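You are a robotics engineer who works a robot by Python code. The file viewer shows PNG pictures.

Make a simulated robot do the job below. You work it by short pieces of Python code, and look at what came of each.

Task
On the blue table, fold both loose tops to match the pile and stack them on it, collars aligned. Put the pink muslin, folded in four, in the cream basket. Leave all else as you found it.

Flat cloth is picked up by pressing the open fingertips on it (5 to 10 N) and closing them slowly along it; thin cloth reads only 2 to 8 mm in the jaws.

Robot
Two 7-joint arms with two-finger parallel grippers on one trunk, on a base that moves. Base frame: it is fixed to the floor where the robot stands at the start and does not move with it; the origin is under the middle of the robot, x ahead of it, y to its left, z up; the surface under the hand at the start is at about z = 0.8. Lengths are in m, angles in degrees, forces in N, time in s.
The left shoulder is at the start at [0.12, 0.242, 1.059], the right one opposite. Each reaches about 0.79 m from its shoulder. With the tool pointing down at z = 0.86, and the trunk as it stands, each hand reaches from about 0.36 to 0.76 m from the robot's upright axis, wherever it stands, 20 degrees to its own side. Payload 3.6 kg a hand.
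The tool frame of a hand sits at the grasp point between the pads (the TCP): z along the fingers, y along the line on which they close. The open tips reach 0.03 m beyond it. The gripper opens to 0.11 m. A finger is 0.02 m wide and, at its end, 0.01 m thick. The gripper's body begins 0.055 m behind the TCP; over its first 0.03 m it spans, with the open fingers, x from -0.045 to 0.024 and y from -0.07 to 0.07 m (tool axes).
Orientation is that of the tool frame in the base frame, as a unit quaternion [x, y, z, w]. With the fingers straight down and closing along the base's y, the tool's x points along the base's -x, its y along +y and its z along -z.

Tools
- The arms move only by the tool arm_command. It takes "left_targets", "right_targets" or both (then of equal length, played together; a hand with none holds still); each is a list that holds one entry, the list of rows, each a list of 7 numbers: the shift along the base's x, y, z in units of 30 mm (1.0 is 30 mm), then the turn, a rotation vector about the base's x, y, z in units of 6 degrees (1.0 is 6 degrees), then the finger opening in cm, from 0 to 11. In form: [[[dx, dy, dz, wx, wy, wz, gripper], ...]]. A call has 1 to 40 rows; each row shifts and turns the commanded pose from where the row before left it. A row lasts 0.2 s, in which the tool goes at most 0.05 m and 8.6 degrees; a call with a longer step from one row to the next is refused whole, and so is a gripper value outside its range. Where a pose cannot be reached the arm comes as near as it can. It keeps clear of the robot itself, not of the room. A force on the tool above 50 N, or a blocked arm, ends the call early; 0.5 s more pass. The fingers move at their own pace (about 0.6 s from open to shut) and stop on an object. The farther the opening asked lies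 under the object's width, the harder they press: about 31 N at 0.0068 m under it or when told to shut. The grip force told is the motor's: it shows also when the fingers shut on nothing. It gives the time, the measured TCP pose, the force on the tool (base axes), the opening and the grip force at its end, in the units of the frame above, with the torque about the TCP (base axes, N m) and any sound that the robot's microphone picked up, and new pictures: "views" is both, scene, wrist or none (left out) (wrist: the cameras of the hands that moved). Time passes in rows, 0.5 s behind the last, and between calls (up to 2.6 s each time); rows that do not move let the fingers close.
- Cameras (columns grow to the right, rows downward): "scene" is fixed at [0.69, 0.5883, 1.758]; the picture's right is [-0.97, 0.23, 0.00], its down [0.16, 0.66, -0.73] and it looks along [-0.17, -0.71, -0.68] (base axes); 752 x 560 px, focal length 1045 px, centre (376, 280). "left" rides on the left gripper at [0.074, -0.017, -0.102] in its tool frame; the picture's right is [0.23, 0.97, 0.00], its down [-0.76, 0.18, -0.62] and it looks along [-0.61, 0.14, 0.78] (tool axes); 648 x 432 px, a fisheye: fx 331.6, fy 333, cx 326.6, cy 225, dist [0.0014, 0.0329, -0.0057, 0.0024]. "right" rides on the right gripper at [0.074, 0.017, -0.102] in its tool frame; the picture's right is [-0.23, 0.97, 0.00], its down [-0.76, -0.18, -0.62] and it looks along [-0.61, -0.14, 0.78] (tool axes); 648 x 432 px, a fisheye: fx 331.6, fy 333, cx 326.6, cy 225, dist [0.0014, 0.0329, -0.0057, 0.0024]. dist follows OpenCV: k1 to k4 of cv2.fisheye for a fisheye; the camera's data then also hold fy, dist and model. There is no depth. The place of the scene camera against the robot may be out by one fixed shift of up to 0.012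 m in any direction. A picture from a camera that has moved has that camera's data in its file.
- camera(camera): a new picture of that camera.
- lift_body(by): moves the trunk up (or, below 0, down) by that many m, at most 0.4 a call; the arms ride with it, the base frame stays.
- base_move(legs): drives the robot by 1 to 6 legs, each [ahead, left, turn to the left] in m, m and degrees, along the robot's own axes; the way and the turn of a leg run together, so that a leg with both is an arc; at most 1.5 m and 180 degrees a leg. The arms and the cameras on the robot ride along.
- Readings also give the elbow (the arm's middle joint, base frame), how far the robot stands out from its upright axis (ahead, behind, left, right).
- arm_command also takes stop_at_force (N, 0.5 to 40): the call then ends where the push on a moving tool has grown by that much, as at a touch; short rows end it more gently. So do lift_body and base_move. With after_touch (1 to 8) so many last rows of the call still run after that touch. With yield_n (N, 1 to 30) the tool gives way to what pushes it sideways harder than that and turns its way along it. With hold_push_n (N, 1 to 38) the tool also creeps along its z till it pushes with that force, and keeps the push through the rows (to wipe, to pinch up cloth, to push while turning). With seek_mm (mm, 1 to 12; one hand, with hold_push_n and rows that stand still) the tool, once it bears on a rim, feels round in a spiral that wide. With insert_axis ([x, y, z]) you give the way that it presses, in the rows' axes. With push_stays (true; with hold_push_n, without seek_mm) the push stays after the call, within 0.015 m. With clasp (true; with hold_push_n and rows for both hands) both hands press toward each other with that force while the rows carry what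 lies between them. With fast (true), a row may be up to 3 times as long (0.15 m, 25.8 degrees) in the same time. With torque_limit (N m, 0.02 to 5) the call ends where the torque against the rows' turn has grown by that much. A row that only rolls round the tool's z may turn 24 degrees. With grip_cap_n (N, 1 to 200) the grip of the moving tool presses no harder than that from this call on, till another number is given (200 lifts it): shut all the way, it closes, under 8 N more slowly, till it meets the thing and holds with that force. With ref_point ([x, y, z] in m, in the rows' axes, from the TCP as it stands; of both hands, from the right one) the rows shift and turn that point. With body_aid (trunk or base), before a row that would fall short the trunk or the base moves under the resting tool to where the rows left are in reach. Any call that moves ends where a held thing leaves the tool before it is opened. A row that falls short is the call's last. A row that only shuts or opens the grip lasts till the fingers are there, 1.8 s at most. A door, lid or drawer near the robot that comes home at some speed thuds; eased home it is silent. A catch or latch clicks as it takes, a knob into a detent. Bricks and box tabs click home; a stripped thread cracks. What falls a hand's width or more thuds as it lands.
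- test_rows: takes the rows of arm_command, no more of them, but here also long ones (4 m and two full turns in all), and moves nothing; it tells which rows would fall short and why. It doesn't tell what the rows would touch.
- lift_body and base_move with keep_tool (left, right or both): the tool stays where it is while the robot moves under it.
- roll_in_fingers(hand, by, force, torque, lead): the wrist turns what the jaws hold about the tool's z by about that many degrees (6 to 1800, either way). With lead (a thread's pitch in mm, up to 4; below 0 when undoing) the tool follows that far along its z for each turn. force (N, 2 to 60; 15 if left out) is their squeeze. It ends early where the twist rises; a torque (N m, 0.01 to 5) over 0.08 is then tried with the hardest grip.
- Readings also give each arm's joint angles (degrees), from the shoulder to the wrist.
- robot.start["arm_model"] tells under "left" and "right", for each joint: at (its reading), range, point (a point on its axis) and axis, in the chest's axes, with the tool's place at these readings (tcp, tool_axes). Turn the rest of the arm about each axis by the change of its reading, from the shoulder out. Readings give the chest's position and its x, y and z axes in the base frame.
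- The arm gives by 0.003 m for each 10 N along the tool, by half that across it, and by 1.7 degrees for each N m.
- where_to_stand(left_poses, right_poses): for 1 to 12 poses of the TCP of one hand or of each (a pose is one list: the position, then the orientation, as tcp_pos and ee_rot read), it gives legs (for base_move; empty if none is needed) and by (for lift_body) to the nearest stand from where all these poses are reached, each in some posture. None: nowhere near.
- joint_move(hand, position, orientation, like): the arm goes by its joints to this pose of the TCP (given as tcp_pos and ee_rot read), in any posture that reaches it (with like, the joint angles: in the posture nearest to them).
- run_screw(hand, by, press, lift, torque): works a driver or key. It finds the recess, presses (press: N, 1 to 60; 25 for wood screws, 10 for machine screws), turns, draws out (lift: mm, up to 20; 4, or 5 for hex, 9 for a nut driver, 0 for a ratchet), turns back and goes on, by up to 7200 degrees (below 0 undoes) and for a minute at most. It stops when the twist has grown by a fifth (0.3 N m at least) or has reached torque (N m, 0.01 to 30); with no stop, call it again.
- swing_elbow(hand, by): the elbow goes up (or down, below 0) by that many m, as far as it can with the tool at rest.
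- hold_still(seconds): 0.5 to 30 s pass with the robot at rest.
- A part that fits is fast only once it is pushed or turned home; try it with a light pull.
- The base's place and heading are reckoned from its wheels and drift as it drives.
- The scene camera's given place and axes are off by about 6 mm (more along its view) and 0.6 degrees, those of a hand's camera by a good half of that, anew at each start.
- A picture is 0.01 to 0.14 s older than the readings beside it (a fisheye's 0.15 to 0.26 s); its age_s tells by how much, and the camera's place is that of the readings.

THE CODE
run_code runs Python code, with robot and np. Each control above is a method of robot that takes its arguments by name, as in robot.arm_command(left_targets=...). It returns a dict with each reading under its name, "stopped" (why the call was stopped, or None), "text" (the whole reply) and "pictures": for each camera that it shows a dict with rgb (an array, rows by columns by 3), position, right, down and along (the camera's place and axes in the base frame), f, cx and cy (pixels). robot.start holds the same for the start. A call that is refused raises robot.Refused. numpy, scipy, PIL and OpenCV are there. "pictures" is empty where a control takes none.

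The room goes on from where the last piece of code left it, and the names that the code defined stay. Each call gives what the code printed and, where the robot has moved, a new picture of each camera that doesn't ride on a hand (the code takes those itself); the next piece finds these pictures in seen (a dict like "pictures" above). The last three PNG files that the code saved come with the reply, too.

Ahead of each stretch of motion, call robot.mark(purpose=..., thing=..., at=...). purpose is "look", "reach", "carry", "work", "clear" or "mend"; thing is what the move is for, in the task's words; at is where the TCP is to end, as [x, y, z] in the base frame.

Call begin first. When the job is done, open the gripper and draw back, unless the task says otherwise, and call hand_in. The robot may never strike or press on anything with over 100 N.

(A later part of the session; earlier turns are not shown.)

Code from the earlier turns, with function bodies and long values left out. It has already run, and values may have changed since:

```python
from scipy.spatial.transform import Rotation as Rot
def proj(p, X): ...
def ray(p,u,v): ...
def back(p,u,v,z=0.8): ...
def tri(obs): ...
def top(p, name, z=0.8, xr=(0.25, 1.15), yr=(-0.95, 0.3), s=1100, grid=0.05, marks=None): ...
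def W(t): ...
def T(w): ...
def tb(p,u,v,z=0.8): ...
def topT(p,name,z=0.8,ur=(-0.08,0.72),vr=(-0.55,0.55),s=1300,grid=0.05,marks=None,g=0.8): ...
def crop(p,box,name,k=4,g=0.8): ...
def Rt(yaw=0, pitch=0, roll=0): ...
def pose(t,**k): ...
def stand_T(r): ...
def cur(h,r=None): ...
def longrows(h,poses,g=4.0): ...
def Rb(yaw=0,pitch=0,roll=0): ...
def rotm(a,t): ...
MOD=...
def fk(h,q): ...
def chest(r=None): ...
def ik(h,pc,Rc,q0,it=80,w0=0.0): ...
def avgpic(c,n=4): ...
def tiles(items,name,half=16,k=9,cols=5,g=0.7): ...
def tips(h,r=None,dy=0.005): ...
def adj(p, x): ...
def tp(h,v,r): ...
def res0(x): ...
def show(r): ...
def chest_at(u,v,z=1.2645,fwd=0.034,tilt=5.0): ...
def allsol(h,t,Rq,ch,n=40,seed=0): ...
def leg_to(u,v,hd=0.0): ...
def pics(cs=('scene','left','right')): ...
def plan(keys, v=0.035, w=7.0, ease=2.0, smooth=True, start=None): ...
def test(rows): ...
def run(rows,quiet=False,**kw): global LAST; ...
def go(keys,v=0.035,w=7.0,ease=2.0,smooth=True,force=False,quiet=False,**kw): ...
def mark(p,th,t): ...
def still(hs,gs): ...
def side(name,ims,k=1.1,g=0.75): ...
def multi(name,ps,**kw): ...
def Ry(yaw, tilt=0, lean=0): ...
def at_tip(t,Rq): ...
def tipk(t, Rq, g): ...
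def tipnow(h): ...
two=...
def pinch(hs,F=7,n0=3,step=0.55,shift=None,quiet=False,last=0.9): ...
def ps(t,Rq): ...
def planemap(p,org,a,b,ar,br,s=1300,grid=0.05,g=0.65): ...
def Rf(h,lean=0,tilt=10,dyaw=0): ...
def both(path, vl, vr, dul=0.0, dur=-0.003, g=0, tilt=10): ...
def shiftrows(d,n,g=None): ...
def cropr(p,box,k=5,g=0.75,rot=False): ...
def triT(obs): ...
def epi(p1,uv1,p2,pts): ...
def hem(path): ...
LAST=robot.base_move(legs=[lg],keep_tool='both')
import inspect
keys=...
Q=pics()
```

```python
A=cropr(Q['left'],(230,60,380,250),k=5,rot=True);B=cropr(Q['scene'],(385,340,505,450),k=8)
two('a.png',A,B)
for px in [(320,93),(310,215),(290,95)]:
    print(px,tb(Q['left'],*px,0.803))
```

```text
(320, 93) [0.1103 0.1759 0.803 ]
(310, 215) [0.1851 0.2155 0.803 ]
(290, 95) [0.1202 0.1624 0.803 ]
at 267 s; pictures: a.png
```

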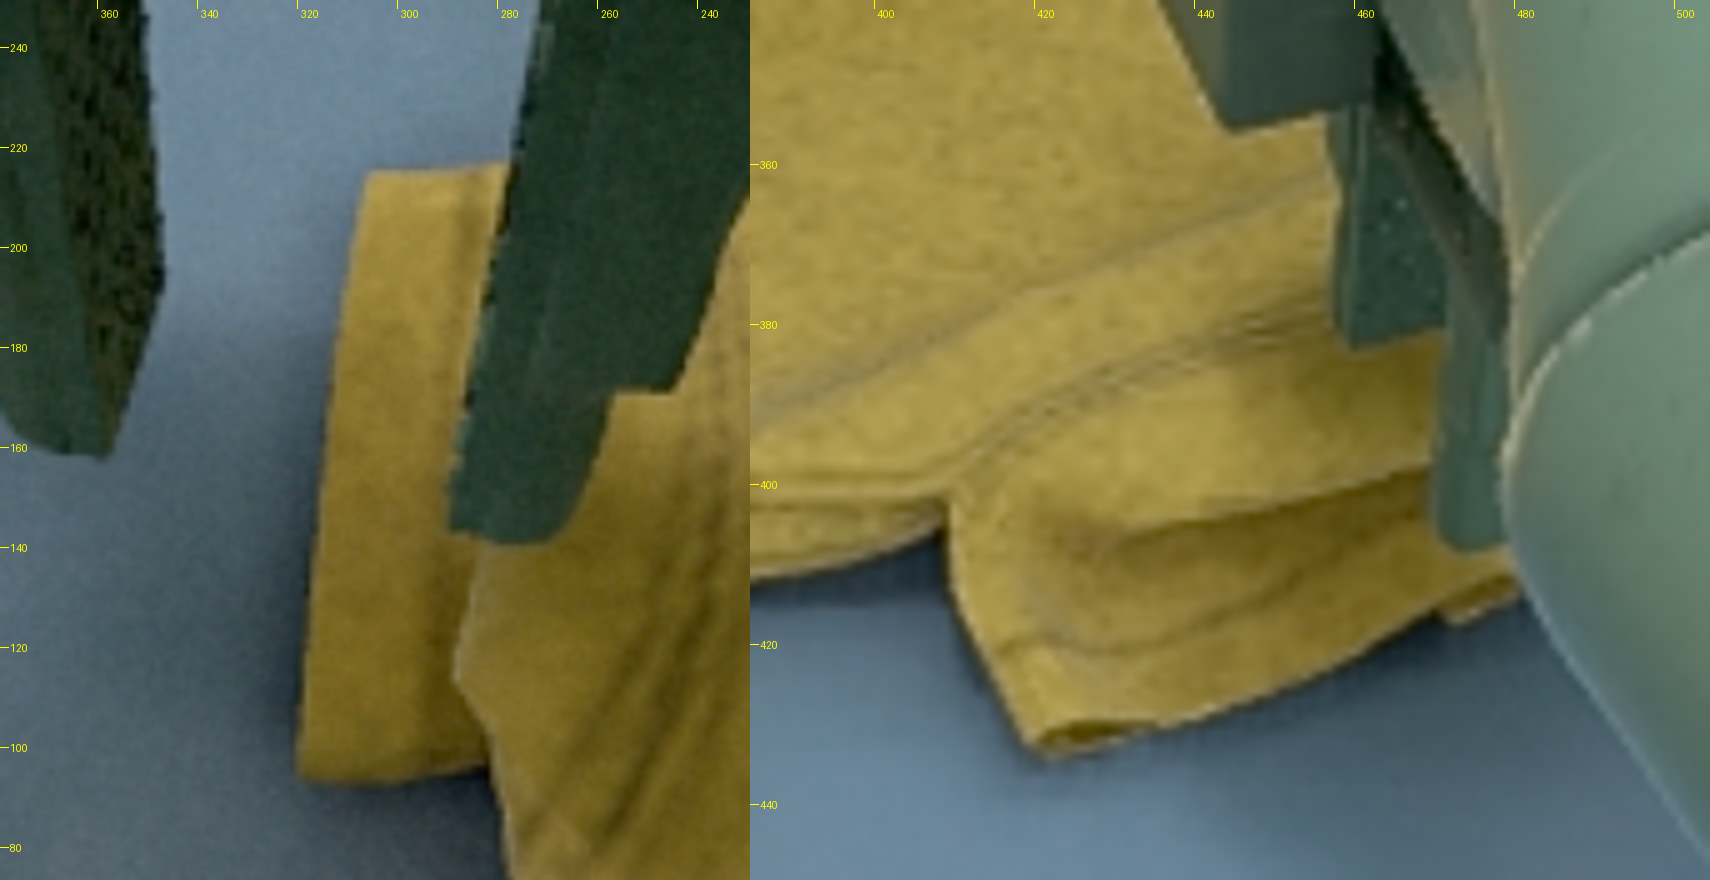

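```python
print(triT([(Q['left'],306,215),(Q['scene'],419.5,432)]))
print(triT([(Q['left'],320,94),(Q['scene'],481,412)]))
print(triT([(Q['left'],288,115),(Q['scene'],469,398)]))
for z in (0.803,0.81,0.82):
    print(z,tb(Q['left'],306,215,z),tb(Q['left'],320,94,z),tb(Q['left'],288,115,z),tb(Q['scene'],419.5,432,z),tb(Q['scene'],481,412,z))
```

```text
(array([0.1858, 0.2074, 0.8133]), [array([-7.7,  4.8]), array([4.1, 3.3])])
(array([0.1139, 0.1732, 0.8117]), [array([-8.2,  6.2]), array([4.4, 1.9])])
(array([0.1286, 0.1635, 0.8238]), [array([-8.6,  5.9]), array([4. , 2.4])])
0.803 [0.1865 0.2132 0.803 ] [0.1108 0.1762 0.803 ] [0.1311 0.1675 0.803 ] [0.19   0.1947 0.803 ] [0.1179 0.1634 0.803 ]
0.81 [0.1819 0.2108 0.81  ] [0.109  0.1753 0.81  ] [0.1286 0.1669 0.81  ] [0.1903 0.2002 0.81  ] [0.1186 0.1691 0.81  ]
0.82 [0.1751 0.2074 0.82  ] [0.1065 0.1739 0.82  ] [0.1249 0.166  0.82  ] [0.1906 0.208  0.82  ] [0.1197 0.1773 0.82  ]
at 267 s; pictures: none, as the robot has not moved
```

```python
c=np.array([0.1356,0.1807]);n=np.array([-0.44,0.9]);R=Ry(26,0,-5)
mark('reach','yellow top: left sleeve',[*c,0.831])
go({'left':[tipk([*(c+0.006*n),0.822],R,2.1),tipk([*c,0.809],R,2.1)]},v=0.018,quiet=True)
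Q=pics(('left',));A=cropr(Q['left'],(230,80,400,250),k=4,rot=True)
r=pinch(['left'],F=7,n0=4)
Q=pics();B=cropr(Q['left'],(230,80,400,250),k=4,rot=True);two('a.png',A,B)
```

```text
test 5 rows (x1): every row is in reach
left T [0.1351 0.1819 0.8319] zax [ 0.04 -0.09 -1.  ] yax [-0.44  0.9  -0.1 ] w 0.0023 gf 15.9 F [ 0.3 -0.4  5.8] q [49.2, 40.0, -86.2, 115.8, 73.0, -92.0, 130.9] elb [0.04 0.47 1.08]
right T [0.0371 0.0052 0.8323] zax [-0.  0. -1.] yax [-1.  0.  0.] w 0.0148 gf 0.0 F [ 1.3 -0.2  4.6] q [31.8, 22.0, -81.1, 119.0, 73.7, -124.1, 39.9] elb [ 0.   -0.28  1.  ]
base [-0.189   0.0484] 0.2 chest [-0.1557  0.0487  1.2643] 5.0 out [0.36, 0.33, 0.48, 0.39] t 276.3 stopped None
  > left joints allow a turn about the tool's z of: [320.0, -40.0]
at 276 s; pictures: scene, a.png
```

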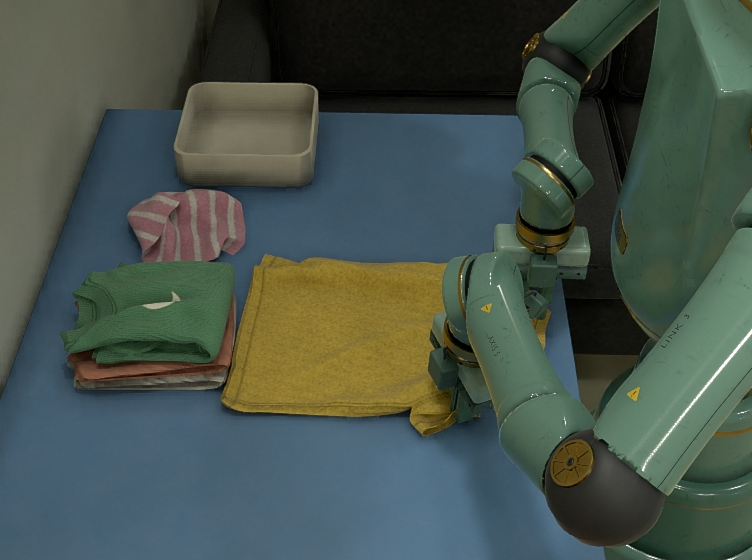

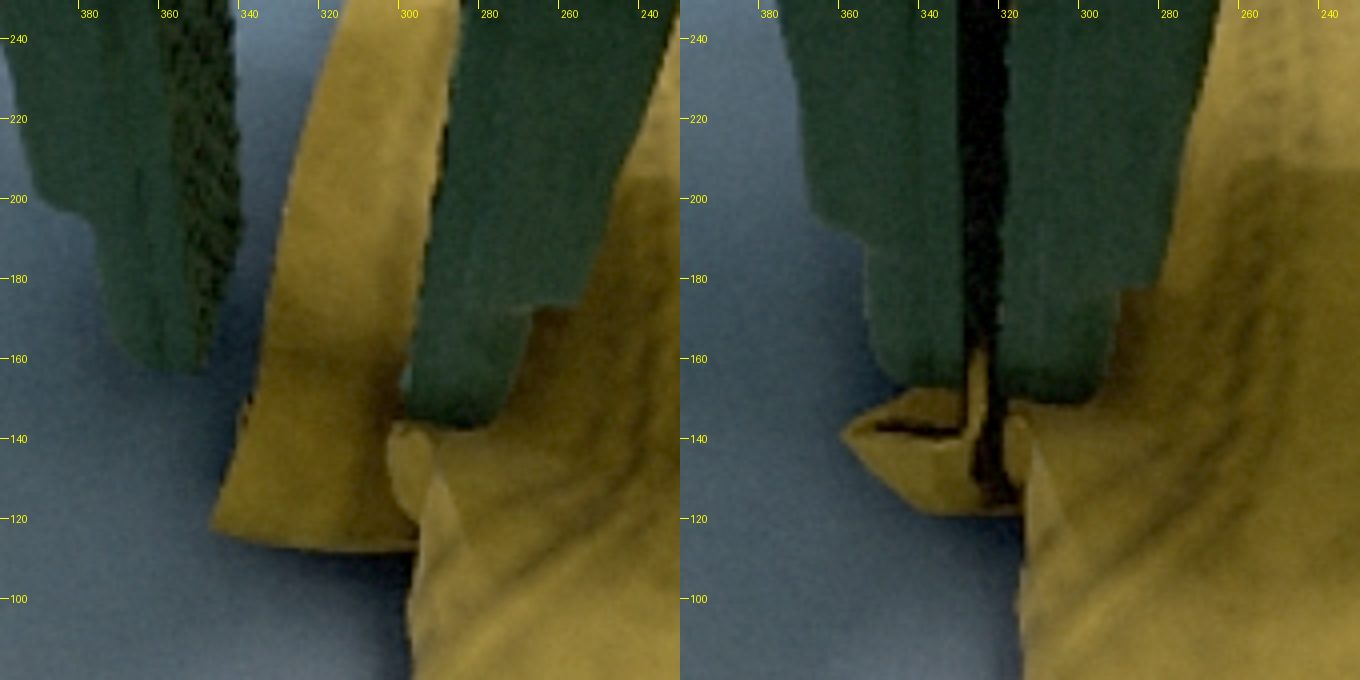

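```python
mark('work','yellow top: draw out left sleeve',[0.078,0.255,0.85])
go({'left':[tipk([0.128,0.19,0.818],Ry(24,0,-8),0),tipk([0.10,0.228,0.824],Ry(20,0,-18),0),tipk([0.078,0.256,0.82],Ry(16,0,-25),0)]},v=0.018)
Q=pics()
multi('a.png',[Q['scene'],Q['left'],Q['right']],ur=(-0.04,0.46),vr=(-0.13,0.30),s=1200)
side('c.png',[Q['left'],Q['right']])
```

```text
test 9 rows (x1): every row is in reach
left T [0.0742 0.2692 0.8444] zax [ 0.11 -0.4  -0.91] yax [-0.25  0.88 -0.41] w 0.0023 gf 15.3 F [-0.2 -0.1  0.2] q [37.0, 69.9, -83.4, 128.3, 59.9, -49.8, 93.8] elb [-0.06  0.57  1.15]
right T [0.0371 0.0053 0.8324] zax [-0.  0. -1.] yax [-1.  0.  0.] w 0.0148 gf 0.0 F [ 0.9 -0.4  4.3] q [31.8, 22.0, -81.1, 119.1, 73.8, -124.1, 39.9] elb [ 0.   -0.28  1.  ]
base [-0.189   0.0484] 0.2 chest [-0.1556  0.049   1.2643] 5.0 out [0.3, 0.33, 0.59, 0.39] t 278.6 stopped None
  > left joints allow a turn about the tool's z of: [300.0, -80.0]
at 279 s; pictures: scene, a.png, c.png
```

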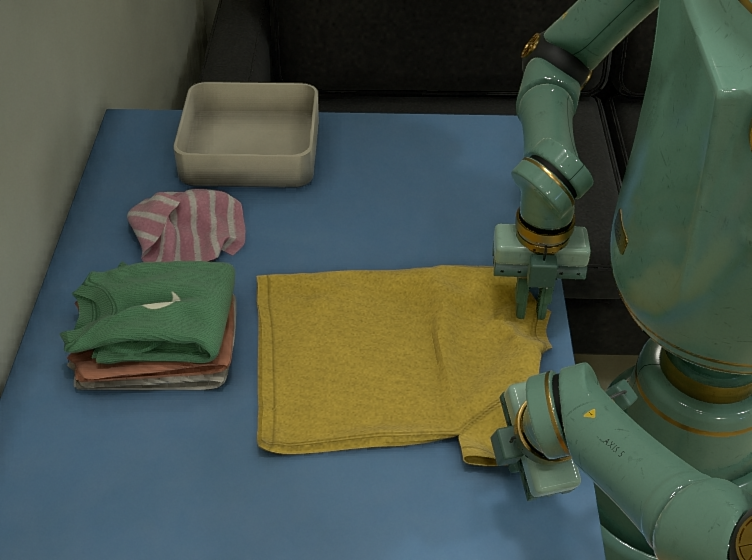

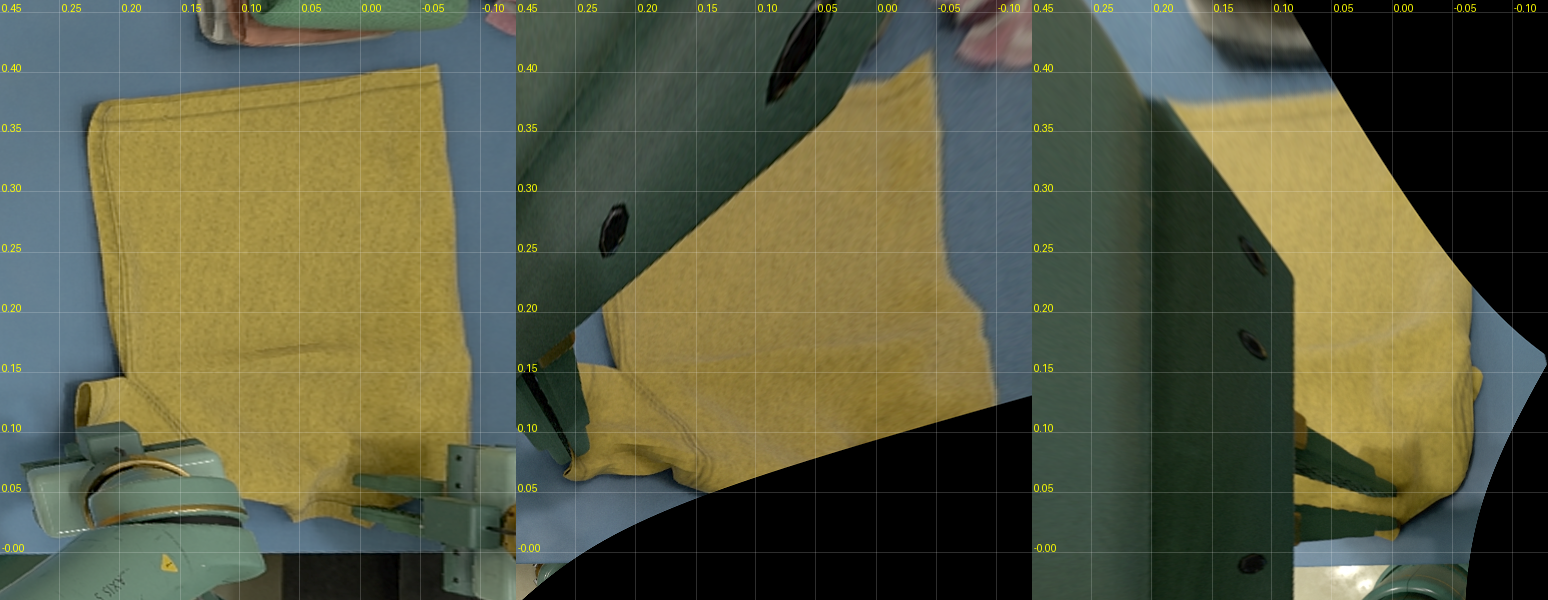

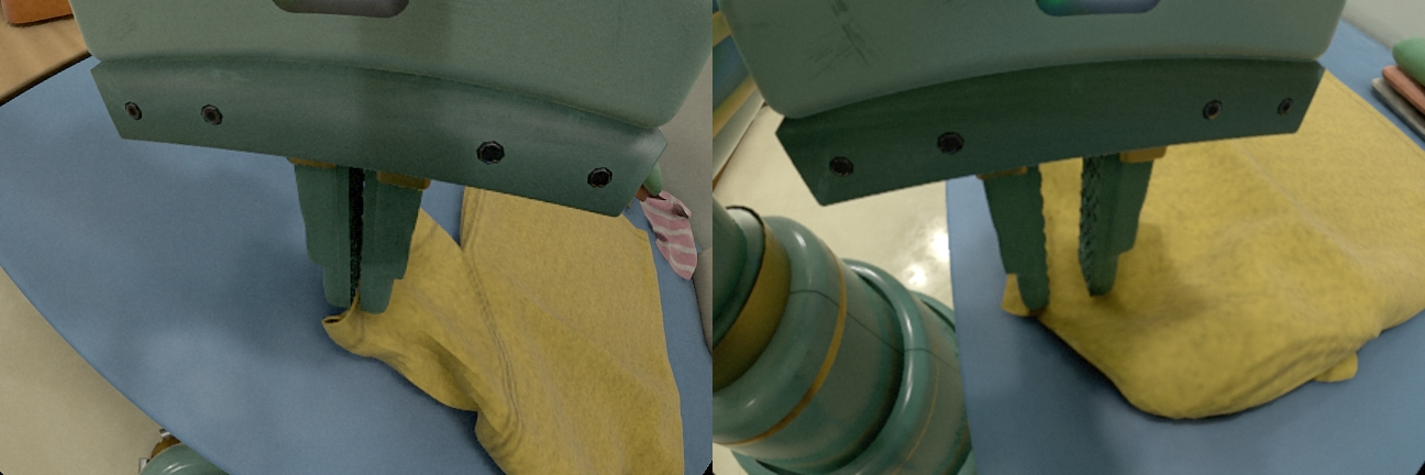

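```python
topT(Q['scene'],'a.png',z=0.803,ur=(-0.03,0.45),vr=(-0.14,0.30),s=2200)
def trial(keys,**kw):
    rows=plan(keys,**kw);return test(rows)
for yaw,tl,ln in [(8,0,0),(8,12,0),(8,15,10),(8,20,15)]:
    Rr=Ry(yaw,tl,ln)
    L0=tipk([0.078,0.256,0.818],Ry(16,0,-25),0)
    kR=[tipk([0.045,0.005,0.84],Ry(85),2),tipk([0.2,0.07,0.88],Ry(45,tl/2,ln/2),3),tipk([0.355,0.213,0.85],Rr,3),tipk([0.355,0.213,0.802],Rr,3)]
    kL=[L0]*4
    kR+=[tipk([0.357,0.205,0.835],Rr,0),tipk([0.364,0.16,0.862],Rr,0),tipk([0.372,0.105,0.82],Rr,0)]
    kL+=[tipk([0.085,0.21,0.89],Ry(14,0,-15),0),tipk([0.098,0.12,0.925],Ry(10,0,-5),0),tipk([0.115,0.0,0.825],Ry(8,0,5),0)]
    print(yaw,tl,ln);trial({'left':kL,'right':kR},v=0.045)
```

```text
8 0 0
test 27 rows (x1): right hand would fall short: row 13, 14, 15, 16, 17 (row 13: joint 2 at its end (1 is at the shoulder); short by 0.018 m and 3.0 degrees; the last pose is in reach with the trunk moved by -0.15 m; with body_aid the robot looks for a place from which the rows are in reach)
8 12 0
test 27 rows (x1): right hand would fall short: row 14, 15, 16, 17 (row 14: joint 2 at its end (1 is at the shoulder); short by 0.018 m and 3.0 degrees; another posture of the arm reaches the last pose; with body_aid the robot looks for a place from which the rows are in reach)
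8 15 10
test 27 rows (x1): right hand would fall short: row 15, 16, 17 (row 15: joint 2 at its end (1 is at the shoulder); short by 0.007 m and 2.0 degrees; another posture of the arm reaches the last pose; with body_aid the robot looks for a place from which the rows are in reach)
8 20 15
test 27 rows (x1): every row is in reach
at 279 s; pictures: scene, a.png
```

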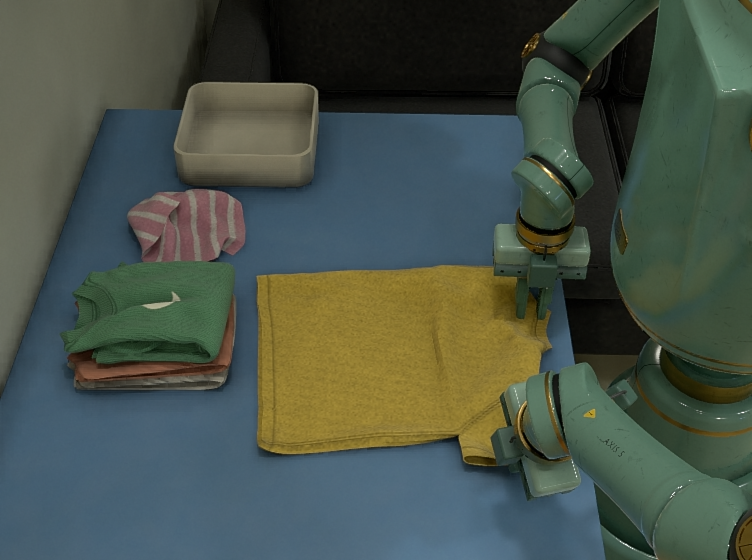

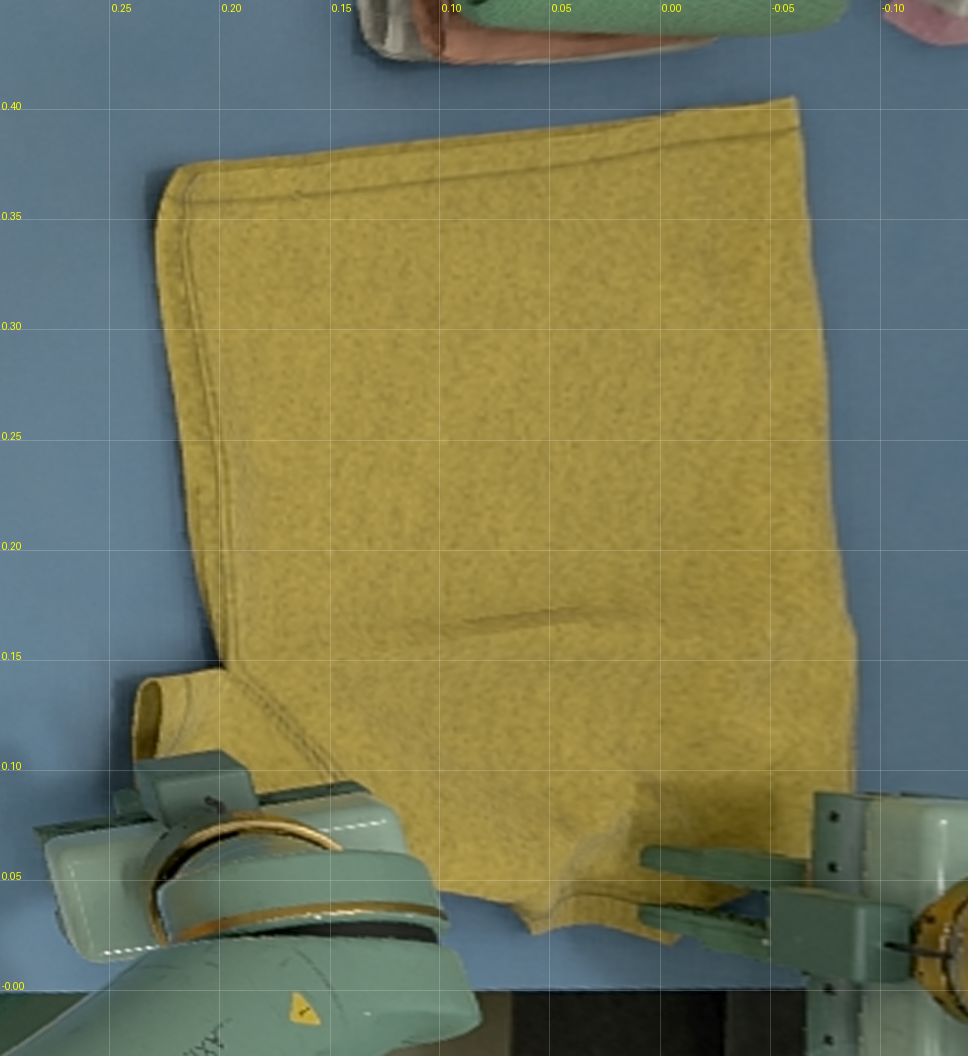

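```python
for yaw,tl,ln in [(20,20,0),(25,25,0),(30,20,0),(30,25,3),(20,25,5)]:
    Rr=Ry(yaw,tl,ln)
    L0=tipk([0.078,0.256,0.818],Ry(16,0,-25),0)
    kR=[tipk([0.045,0.005,0.84],Ry(85),2),tipk([0.2,0.07,0.88],Ry(45,tl/2,ln/2),3),tipk([0.355,0.213,0.85],Rr,3),tipk([0.355,0.213,0.802],Rr,3)]
    kL=[L0]*4
    print(yaw,tl,ln);trial({'left':kL,'right':kR},v=0.045)
```

```text
20 20 0
test 18 rows (x1): right hand would fall short: row 15, 16, 17, 18 (row 15: joint 2 at its end (1 is at the shoulder); short by 0.005 m and 1.0 degrees; the last pose is in reach with the trunk moved by -0.15 m; with body_aid the robot looks for a place from which the rows are in reach)
25 25 0
test 18 rows (x1): right hand would fall short: row 17, 18 (row 17: joint 2 at its end (1 is at the shoulder); short by 0.015 m and 0.0 degrees; the last pose is in reach with the trunk moved by -0.1 m; with body_aid the robot looks for a place from which the rows are in reach)
30 20 0
test 18 rows (x1): right hand would fall short: row 16, 17, 18 (row 16: joint 2 at its end (1 is at the shoulder); short by 0.009 m and 1.0 degrees; the last pose is in reach with the trunk moved by -0.15 m; with body_aid the robot looks for a place from which the rows are in reach)
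30 25 3
test 18 rows (x1): right hand would fall short: row 18 (row 18: joint 2 at its end (1 is at the shoulder); short by 0.006 m and 0.0 degrees; the last pose is in reach with the trunk moved by -0.1 m; with body_aid the robot looks for a place from which the rows are in reach)
20 25 5
test 18 rows (x1): right hand would fall short: row 18 (row 18: joint 2 at its end (1 is at the shoulder); short by 0.009 m and 0.0 degrees; the last pose is in reach with the trunk moved by -0.1 m; with body_aid the robot looks for a place from which the rows are in reach)
at 279 s; pictures: scene
```

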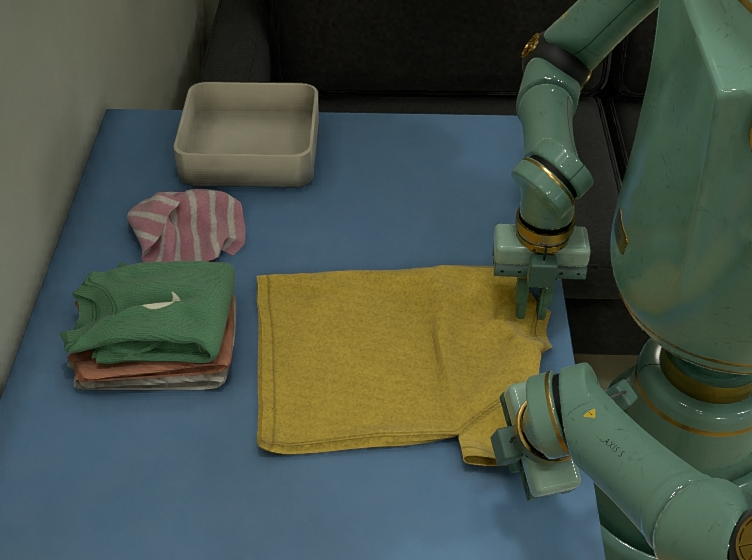

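```python
def reach(h,tip,Rq,bu,bv,hd=0,q0=None,n=6):
    c,Rc=chest_at(bu,bv);Rz=Rot.from_euler('z',hd,degrees=True).as_matrix();b=W([bu,bv,0]);c=b+Rz@(c-b);Rc=Rz@Rc
    p=W(at_tip(tip,Rq));pc=Rc.T@(p-c);Rm=Rc.T@Rq.as_matrix()
    q,e=ik(h,pc,Rm,q0 if q0 is not None else LAST[h+'_joint angles'])
    return np.round(q),round(e,4)
print(MOD['right']['rng'])
for bv,hd in [(0.048,0),(0.08,0),(0.10,0),(0.12,0),(0.048,8),(0.08,8)]:
    for R_ in [(8,0,0),(8,12,0)]:
        print(bv,hd,R_,reach('right',[0.355,0.213,0.80],Ry(*R_),-0.189,bv,hd,q0=[60,10,-80,60,73,-90,120]))
```

```text
[[ -66.  170.]
 [ -23.  147.]
 [-147.  147.]
 [   2.  144.]
 [-164.  164.]
 [-164.  164.]
 [-172.  172.]]
0.048 0 (8, 0, 0) (array([ 68., -23., -69.,   2.,  68., -78.,  57.]), np.float64(0.1731))
0.048 0 (8, 12, 0) (array([ 65., -23., -78.,   2.,  65., -67.,  59.]), np.float64(0.12))
0.08 0 (8, 0, 0) (array([ 68., -23., -68.,   2.,  69., -78.,  54.]), np.float64(0.1338))
0.08 0 (8, 12, 0) (array([ 65., -23., -76.,   2.,  66., -66.,  55.]), np.float64(0.0608))
0.1 0 (8, 0, 0) (array([ 68., -23., -67.,   2.,  70., -78.,  52.]), np.float64(0.1092))
0.1 0 (8, 12, 0) (array([ 64., -23., -81.,  19.,  70., -72.,  63.]), np.float64(0.0933))
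0.12 0 (8, 0, 0) (array([ 67., -23., -67.,   4.,  70., -79.,  51.]), np.float64(0.0809))
0.12 0 (8, 12, 0) (array([ 65., -23., -84.,  12.,  75., -69.,  57.]), np.float64(0.0525))
0.048 8 (8, 0, 0) (array([ 68., -23., -66.,   2.,  70., -78.,  57.]), np.float64(0.0896))
0.048 8 (8, 12, 0) (array([ 66., -23., -74.,   2.,  66., -66.,  59.]), np.float64(0.0193))
0.08 8 (8, 0, 0) (array([ 68., -23., -65.,   2.,  71., -78.,  54.]), np.float64(0.0514))
0.08 8 (8, 12, 0) (array([ 65., -19., -82.,  23.,  73., -74.,  69.]), np.float64(0.0002))
at 279 s; pictures: none, as the robot has not moved
```

```python
mark('reach','yellow top: left hem corner',[0.35,0.21,0.885])
go({'right':[tipk([0.042,0.006,0.835],Ry(86),1.8),tipk([0.17,0.06,0.868],Ry(45,6),2.6),tipk([0.345,0.10,0.868],Ry(4,14),3.0)]},v=0.045,w=8,quiet=True)
leg=leg_to(-0.187,0.085,9.0);print(leg)
LAST=robot.base_move(legs=[leg],keep_tool='left');show(LAST)
Q=pics()
multi('a.png',[Q['scene'],Q['right']],z=0.803,ur=(0.0,0.45),vr=(-0.1,0.30),s=1800)
side('c.png',[Q['left'],Q['right']])
```

```text
test 14 rows (x1): every row is in reach
[0.004971834068326305, 0.03633734635762977, 8.799999999999999]
left T [0.0755 0.2678 0.8443] zax [ 0.11 -0.4  -0.91] yax [-0.25  0.88 -0.41] w 0.0023 gf 15.5 F [-0.2  0.4  0. ] q [42.2, 54.2, -83.8, 124.3, 65.3, -62.9, 95.6] elb [-0.08  0.58  1.1 ]
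right T [0.3263 0.2119 0.8957] zax [ 0.23  0.05 -0.97] yax [-0.22  0.98 -0.  ] w 0.0299 gf 0.0 F [ 0.3 -0.5  0.3] q [54.7, -7.2, -58.9, 61.3, 60.3, -104.9, 82.9] elb [ 0.13 -0.05  1.08]
base [-0.191   0.0857] 8.8 chest [-0.1534  0.0905  1.2642] 5.0 out [0.56, 0.32, 0.54, 0.3] t 284.1 stopped None
at 284 s; pictures: scene, a.png, c.png
```

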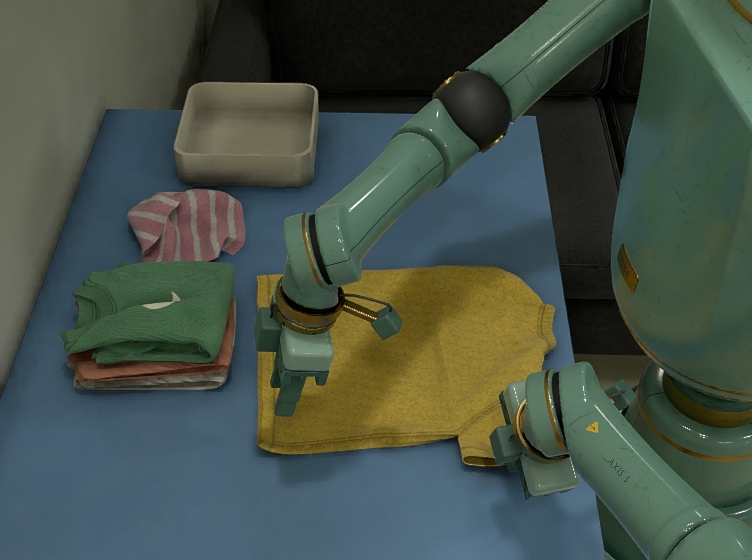

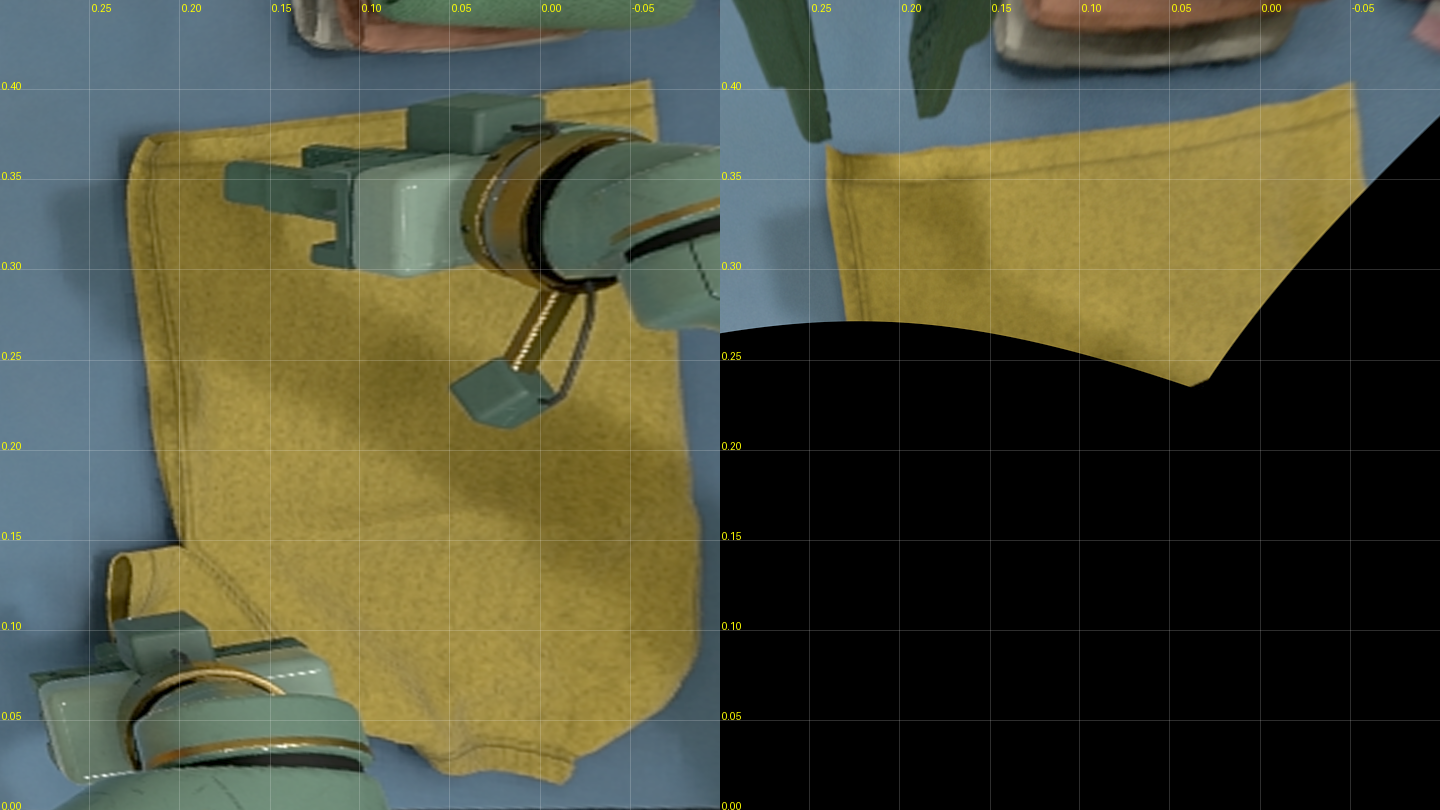

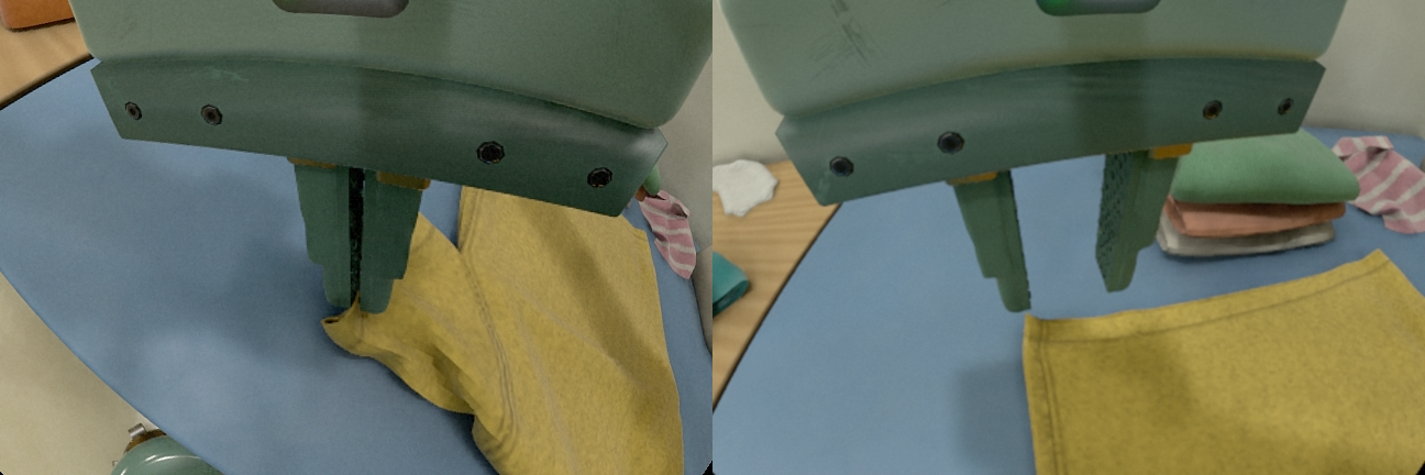

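```python
print([tb(Q['right'],px,py,z) for px,py in [(363,144),(366,110)] for z in (0.803,0.812)])
R=Ry(9,12,-2);c=[0.338,0.227]
mark('reach','yellow top: left hem corner',[*c,0.831])
trial({'right':[tipk([0.337,0.227,0.825],R,2.8),tipk([*c,0.797],R,2.8)]},v=0.025)
go({'right':[tipk([0.337,0.227,0.83],R,2.8),tipk([*c,0.810],R,2.8)]},v=0.025)
Q=pics();A=cropr(Q['right'],(240,60,420,240),k=4,rot=True);B=cropr(Q['scene'],(230,380,330,470),k=8);two('a.png',A,B)
```

```text
[array([0.3674, 0.241 , 0.803 ]), array([0.3601, 0.2392, 0.812 ]), array([0.3402, 0.2409, 0.803 ]), array([0.3344, 0.2392, 0.812 ])]
test 5 rows (x1): every row is in reach
test 5 rows (x1): every row is in reach
left T [0.0753 0.268  0.8443] zax [ 0.11 -0.4  -0.91] yax [-0.25  0.88 -0.41] w 0.0023 gf 14.8 F [-0.3  0.4  0. ] q [42.2, 54.3, -83.8, 124.3, 65.3, -62.9, 95.6] elb [-0.08  0.58  1.1 ]
right T [0.332  0.2272 0.8393] zax [ 0.21 -0.   -0.98] yax [-0.15  0.99 -0.04] w 0.027 gf 0.0 F [ 0.3 -0.5  0.4] q [57.5, -17.2, -61.7, 35.2, 53.5, -88.1, 75.6] elb [0.12 0.01 1.1 ]
base [-0.1911  0.0857] 8.8 chest [-0.1536  0.0907  1.2642] 5.0 out [0.57, 0.32, 0.54, 0.31] t 285.5 stopped None
  > right joints allow a turn about the tool's z of: [100.0, -250.0]
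at 285 s; pictures: scene, a.png
```

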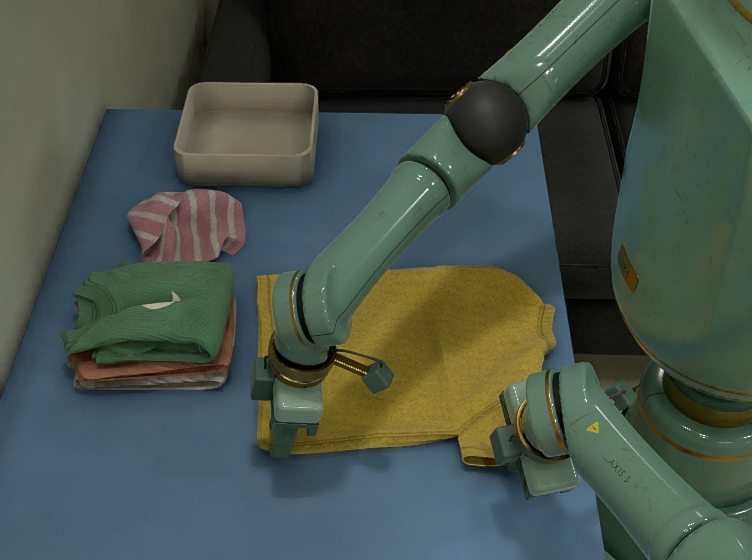

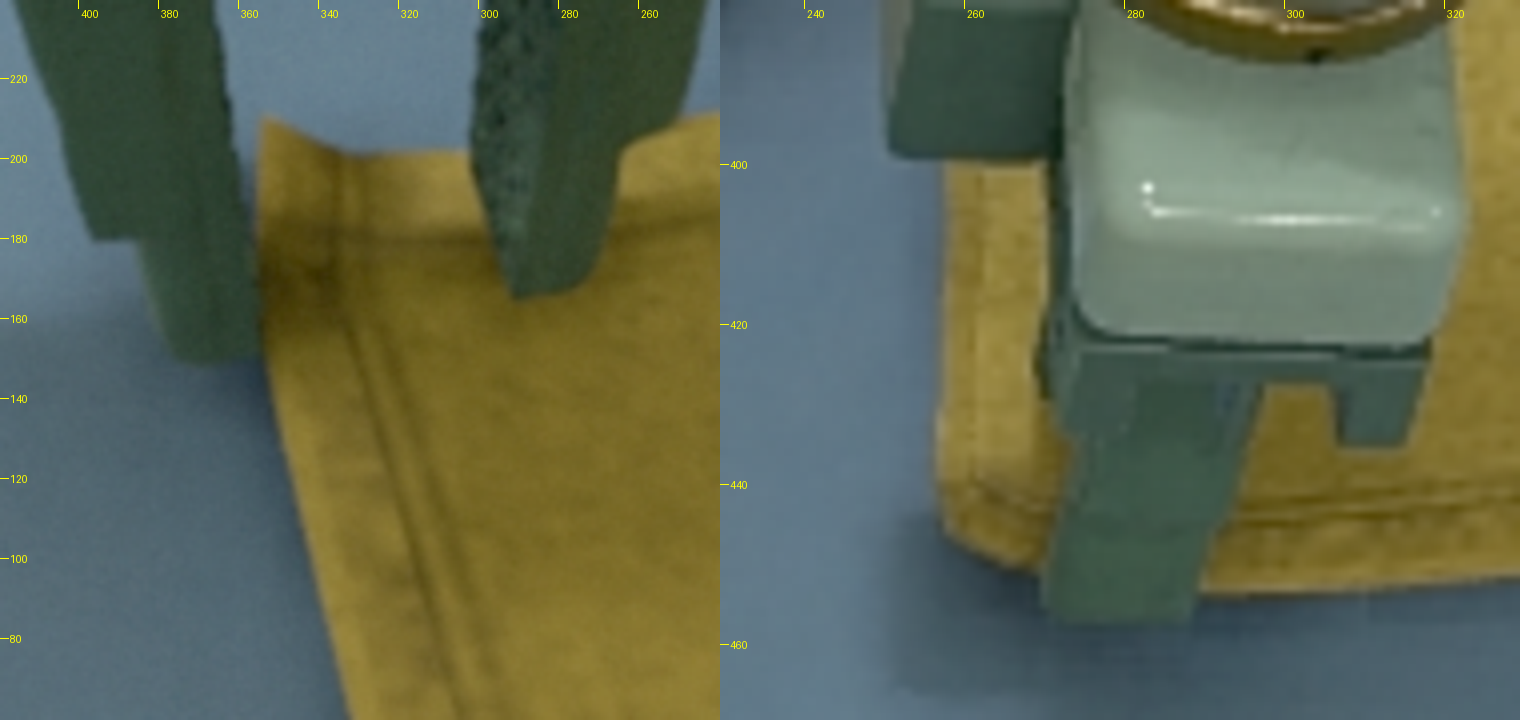

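```python
r=pinch(['right'],F=7,n0=3)
Q=pics();A=cropr(Q['right'],(240,60,420,240),k=4,rot=True);B=cropr(Q['scene'],(230,380,330,470),k=8);two('a.png',A,B)
topT(Q['scene'],'b.png',z=0.803,ur=(-0.03,0.45),vr=(-0.14,0.30),s=2000)
```

```text
left T [0.0752 0.268  0.8442] zax [ 0.11 -0.4  -0.91] yax [-0.25  0.88 -0.41] w 0.0023 gf 15.5 F [-0.4  0.2  0.1] q [42.2, 54.3, -83.8, 124.3, 65.3, -62.9, 95.6] elb [-0.08  0.58  1.1 ]
right T [0.3346 0.2281 0.8312] zax [ 0.21 -0.   -0.98] yax [-0.15  0.99 -0.04] w 0.0026 gf 19.8 F [ 0.3 -1.2  6.7] q [58.3, -19.2, -61.9, 29.5, 52.6, -83.8, 72.5] elb [0.12 0.02 1.1 ]
base [-0.1911  0.0857] 8.8 chest [-0.1537  0.0907  1.2642] 5.0 out [0.57, 0.32, 0.54, 0.31] t 287.6 stopped None
  > right joints allow a turn about the tool's z of: [100.0, -250.0]
at 288 s; pictures: scene, a.png, b.png
```

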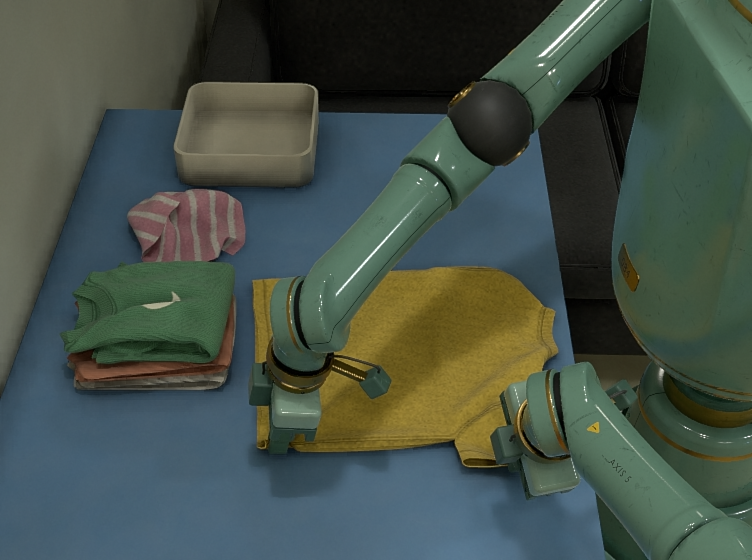

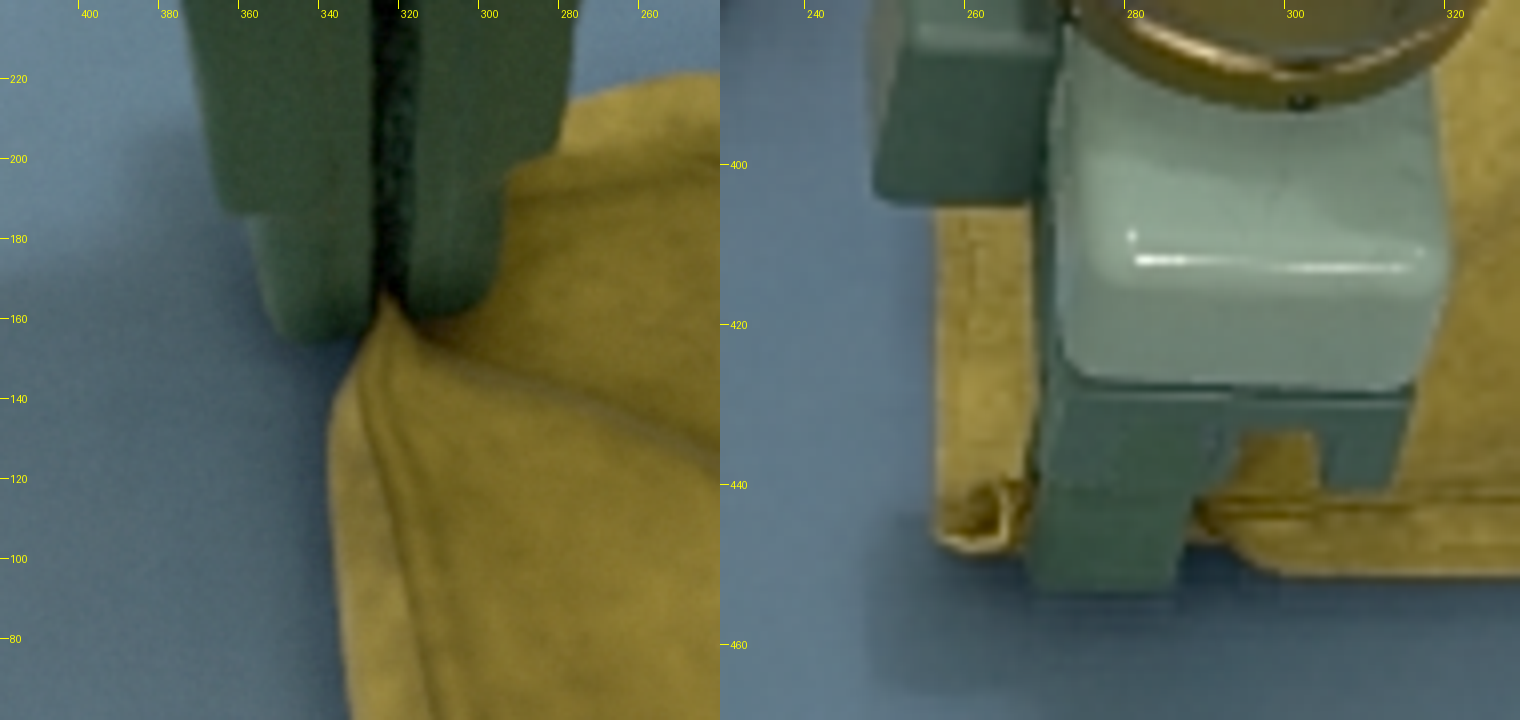

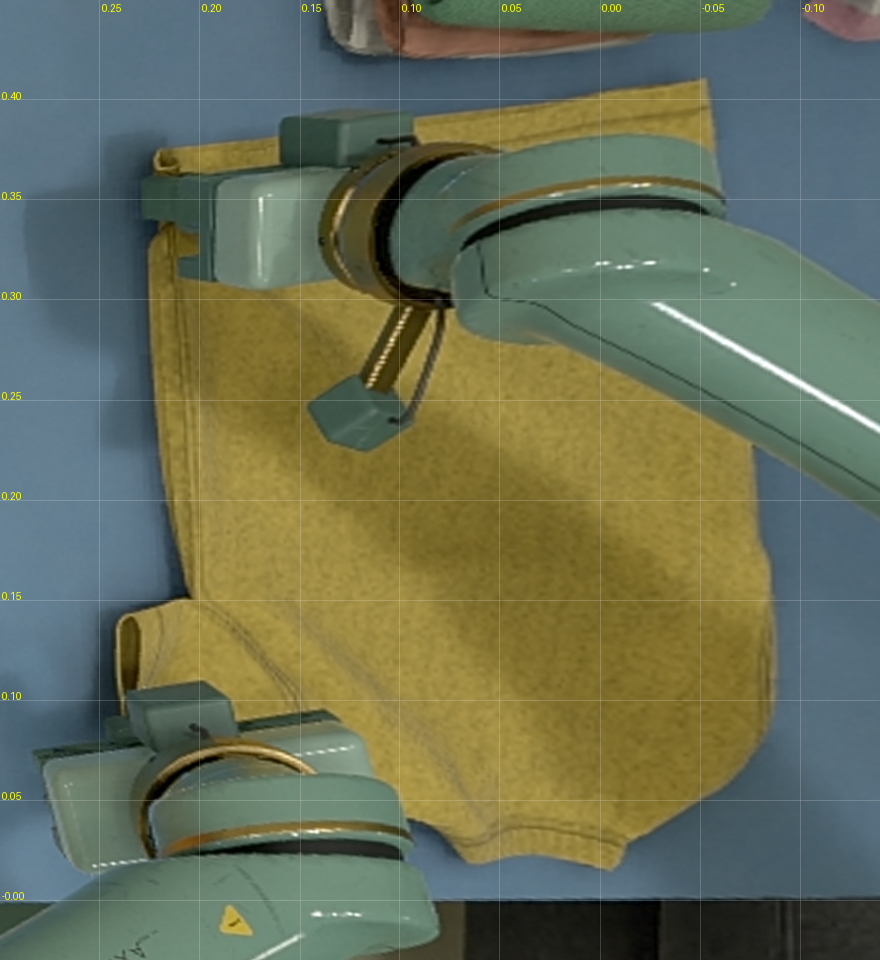

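```python
def foldL(lnE,tlE=0,vE=0.045):
    kL=[tipk([0.083,0.232,0.862],Ry(15,0,-22),0),tipk([0.093,0.18,0.895],Ry(13,tlE/3,-15+ (lnE+5)*0.2),0),tipk([0.103,0.115,0.893],Ry(11,tlE*2/3,-10+(lnE+5)*0.6),0),tipk([0.112,vE+0.02,0.858],Ry(10,tlE,lnE),0),tipk([0.116,vE,0.826],Ry(10,tlE,lnE),0)]
    kR=[tipk([0.341,0.222,0.822],Ry(9,12,0),0),tipk([0.344,0.201,0.842],Ry(9,12,3),0),tipk([0.349,0.172,0.845],Ry(9,12,8),0),tipk([0.354,0.146,0.832],Ry(9,12,14),0),tipk([0.356,0.134,0.816],Ry(9,12,18),0)]
    return {'left':kL,'right':kR}
for lnE,tlE in [(15,0),(5,0),(0,0),(-10,0)]:
    print(lnE,tlE);trial(foldL(lnE,tlE),v=0.022)
```

```text
15 0
test 16 rows (x1): every row is in reach
5 0
test 16 rows (x1): every row is in reach
0 0
test 16 rows (x1): every row is in reach
-10 0
test 15 rows (x1): every row is in reach
at 288 s; pictures: scene
```

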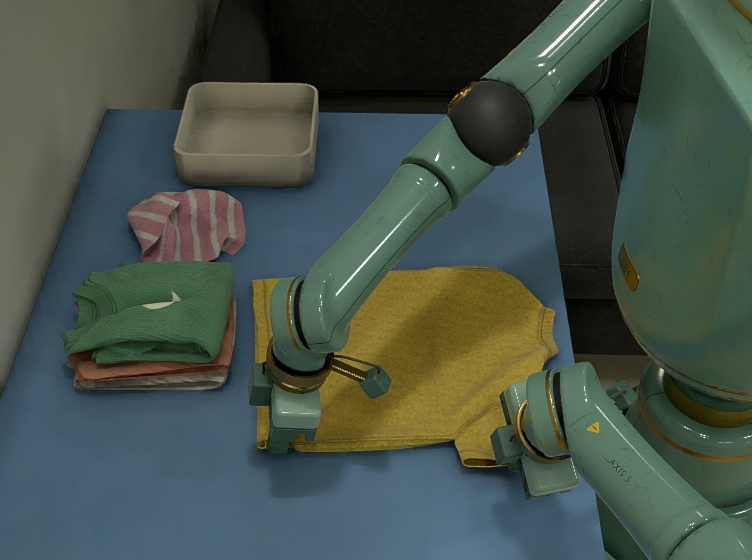

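```python
def chest_now():
    return np.array(LAST['chest position']),np.array(LAST['chest axes']).T
def simarms(rows,verbose=True):
    c,Rc=chest_now();out={}
    for h in ('left','right'):
        p,Rr=cur(h);q=np.array(LAST[h+'_joint angles']);L=[]
        n=len(next(iter(rows.values())))
        for r in rows.get(h,[[0]*7]*n):
            p=p+np.array(r[:3])*0.03;Rr=Rot.from_rotvec(np.radians(np.array(r[3:6])*6))*Rr
            q,e=ik(h,Rc.T@(p-c),Rc.T@Rr.as_matrix(),q)
            pp,RR,pts,axs=fk(h,q)
            P=np.array([T(c+Rc@x) for x in [*pts,pp]])
            cam=T(p+Rr.apply([0.074,0,-0.102]))
            L.append((P,q,cam))
        out[h]=L
    def dense(P,cam):
        X=np.concatenate([np.linspace(P[i],P[i+1],12) for i in range(1,len(P)-1)]+[cam[None]]);return X
    ds=[]
    for (Pl,ql,cl),(Pr,qr,cr) in zip(out['left'],out['right']):
        A=dense(Pl,cl);B=dense(Pr,cr);D=np.linalg.norm(A[:,None]-B[None],axis=2);i,j=np.unravel_index(D.argmin(),D.shape)
        ds.append((D.min(),A[i],B[j]))
    k=int(np.argmin([d[0] for d in ds]))
    print('min arm-arm %.3f at row %d'%(ds[k][0],k+1),np.round(ds[k][1],2),np.round(ds[k][2],2))
    return out
for lnE,tlE in [(15,0),(0,0),(-10,0),(-20,0),(0,15),(-10,15)]:
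    print(lnE,tlE,end=' ');o=simarms(plan(foldL(lnE,tlE),v=0.022))
print(np.round(o['left'][-1][0],2));print(np.round(o['right'][-1][0],2))
```

```text
15 0 min arm-arm 0.103 at row 16 [ 0.13 -0.01  1.04] [ 0.19 -0.09  1.02]
0 0 min arm-arm 0.145 at row 16 [0.12 0.05 1.02] [ 0.23 -0.05  1.02]
-10 0 min arm-arm 0.153 at row 13 [0.11 0.07 0.94] [0.26 0.09 0.94]
-20 0 min arm-arm 0.154 at row 11 [0.1  0.11 0.94] [0.26 0.12 0.95]
0 15 min arm-arm 0.160 at row 8 [0.09 0.16 0.94] [0.25 0.16 0.96]
-10 15 min arm-arm 0.161 at row 8 [0.09 0.16 0.92] [0.25 0.16 0.96]
[[-0.16  0.27  1.26]
 [-0.17  0.33  1.26]
 [-0.1   0.35  1.2 ]
 [ 0.05  0.36  1.05]
 [ 0.07  0.27  1.03]
 [ 0.05  0.07  1.04]
 [ 0.07  0.07  0.98]
 [ 0.11  0.05  0.85]]
[[-0.11 -0.08  1.26]
 [-0.1  -0.15  1.26]
 [-0.04 -0.15  1.19]
 [ 0.12 -0.14  1.04]
 [ 0.19 -0.09  1.02]
 [ 0.32  0.06  1.02]
 [ 0.33  0.08  0.97]
 [ 0.35  0.12  0.84]]
at 288 s; pictures: none, as the robot has not moved
```

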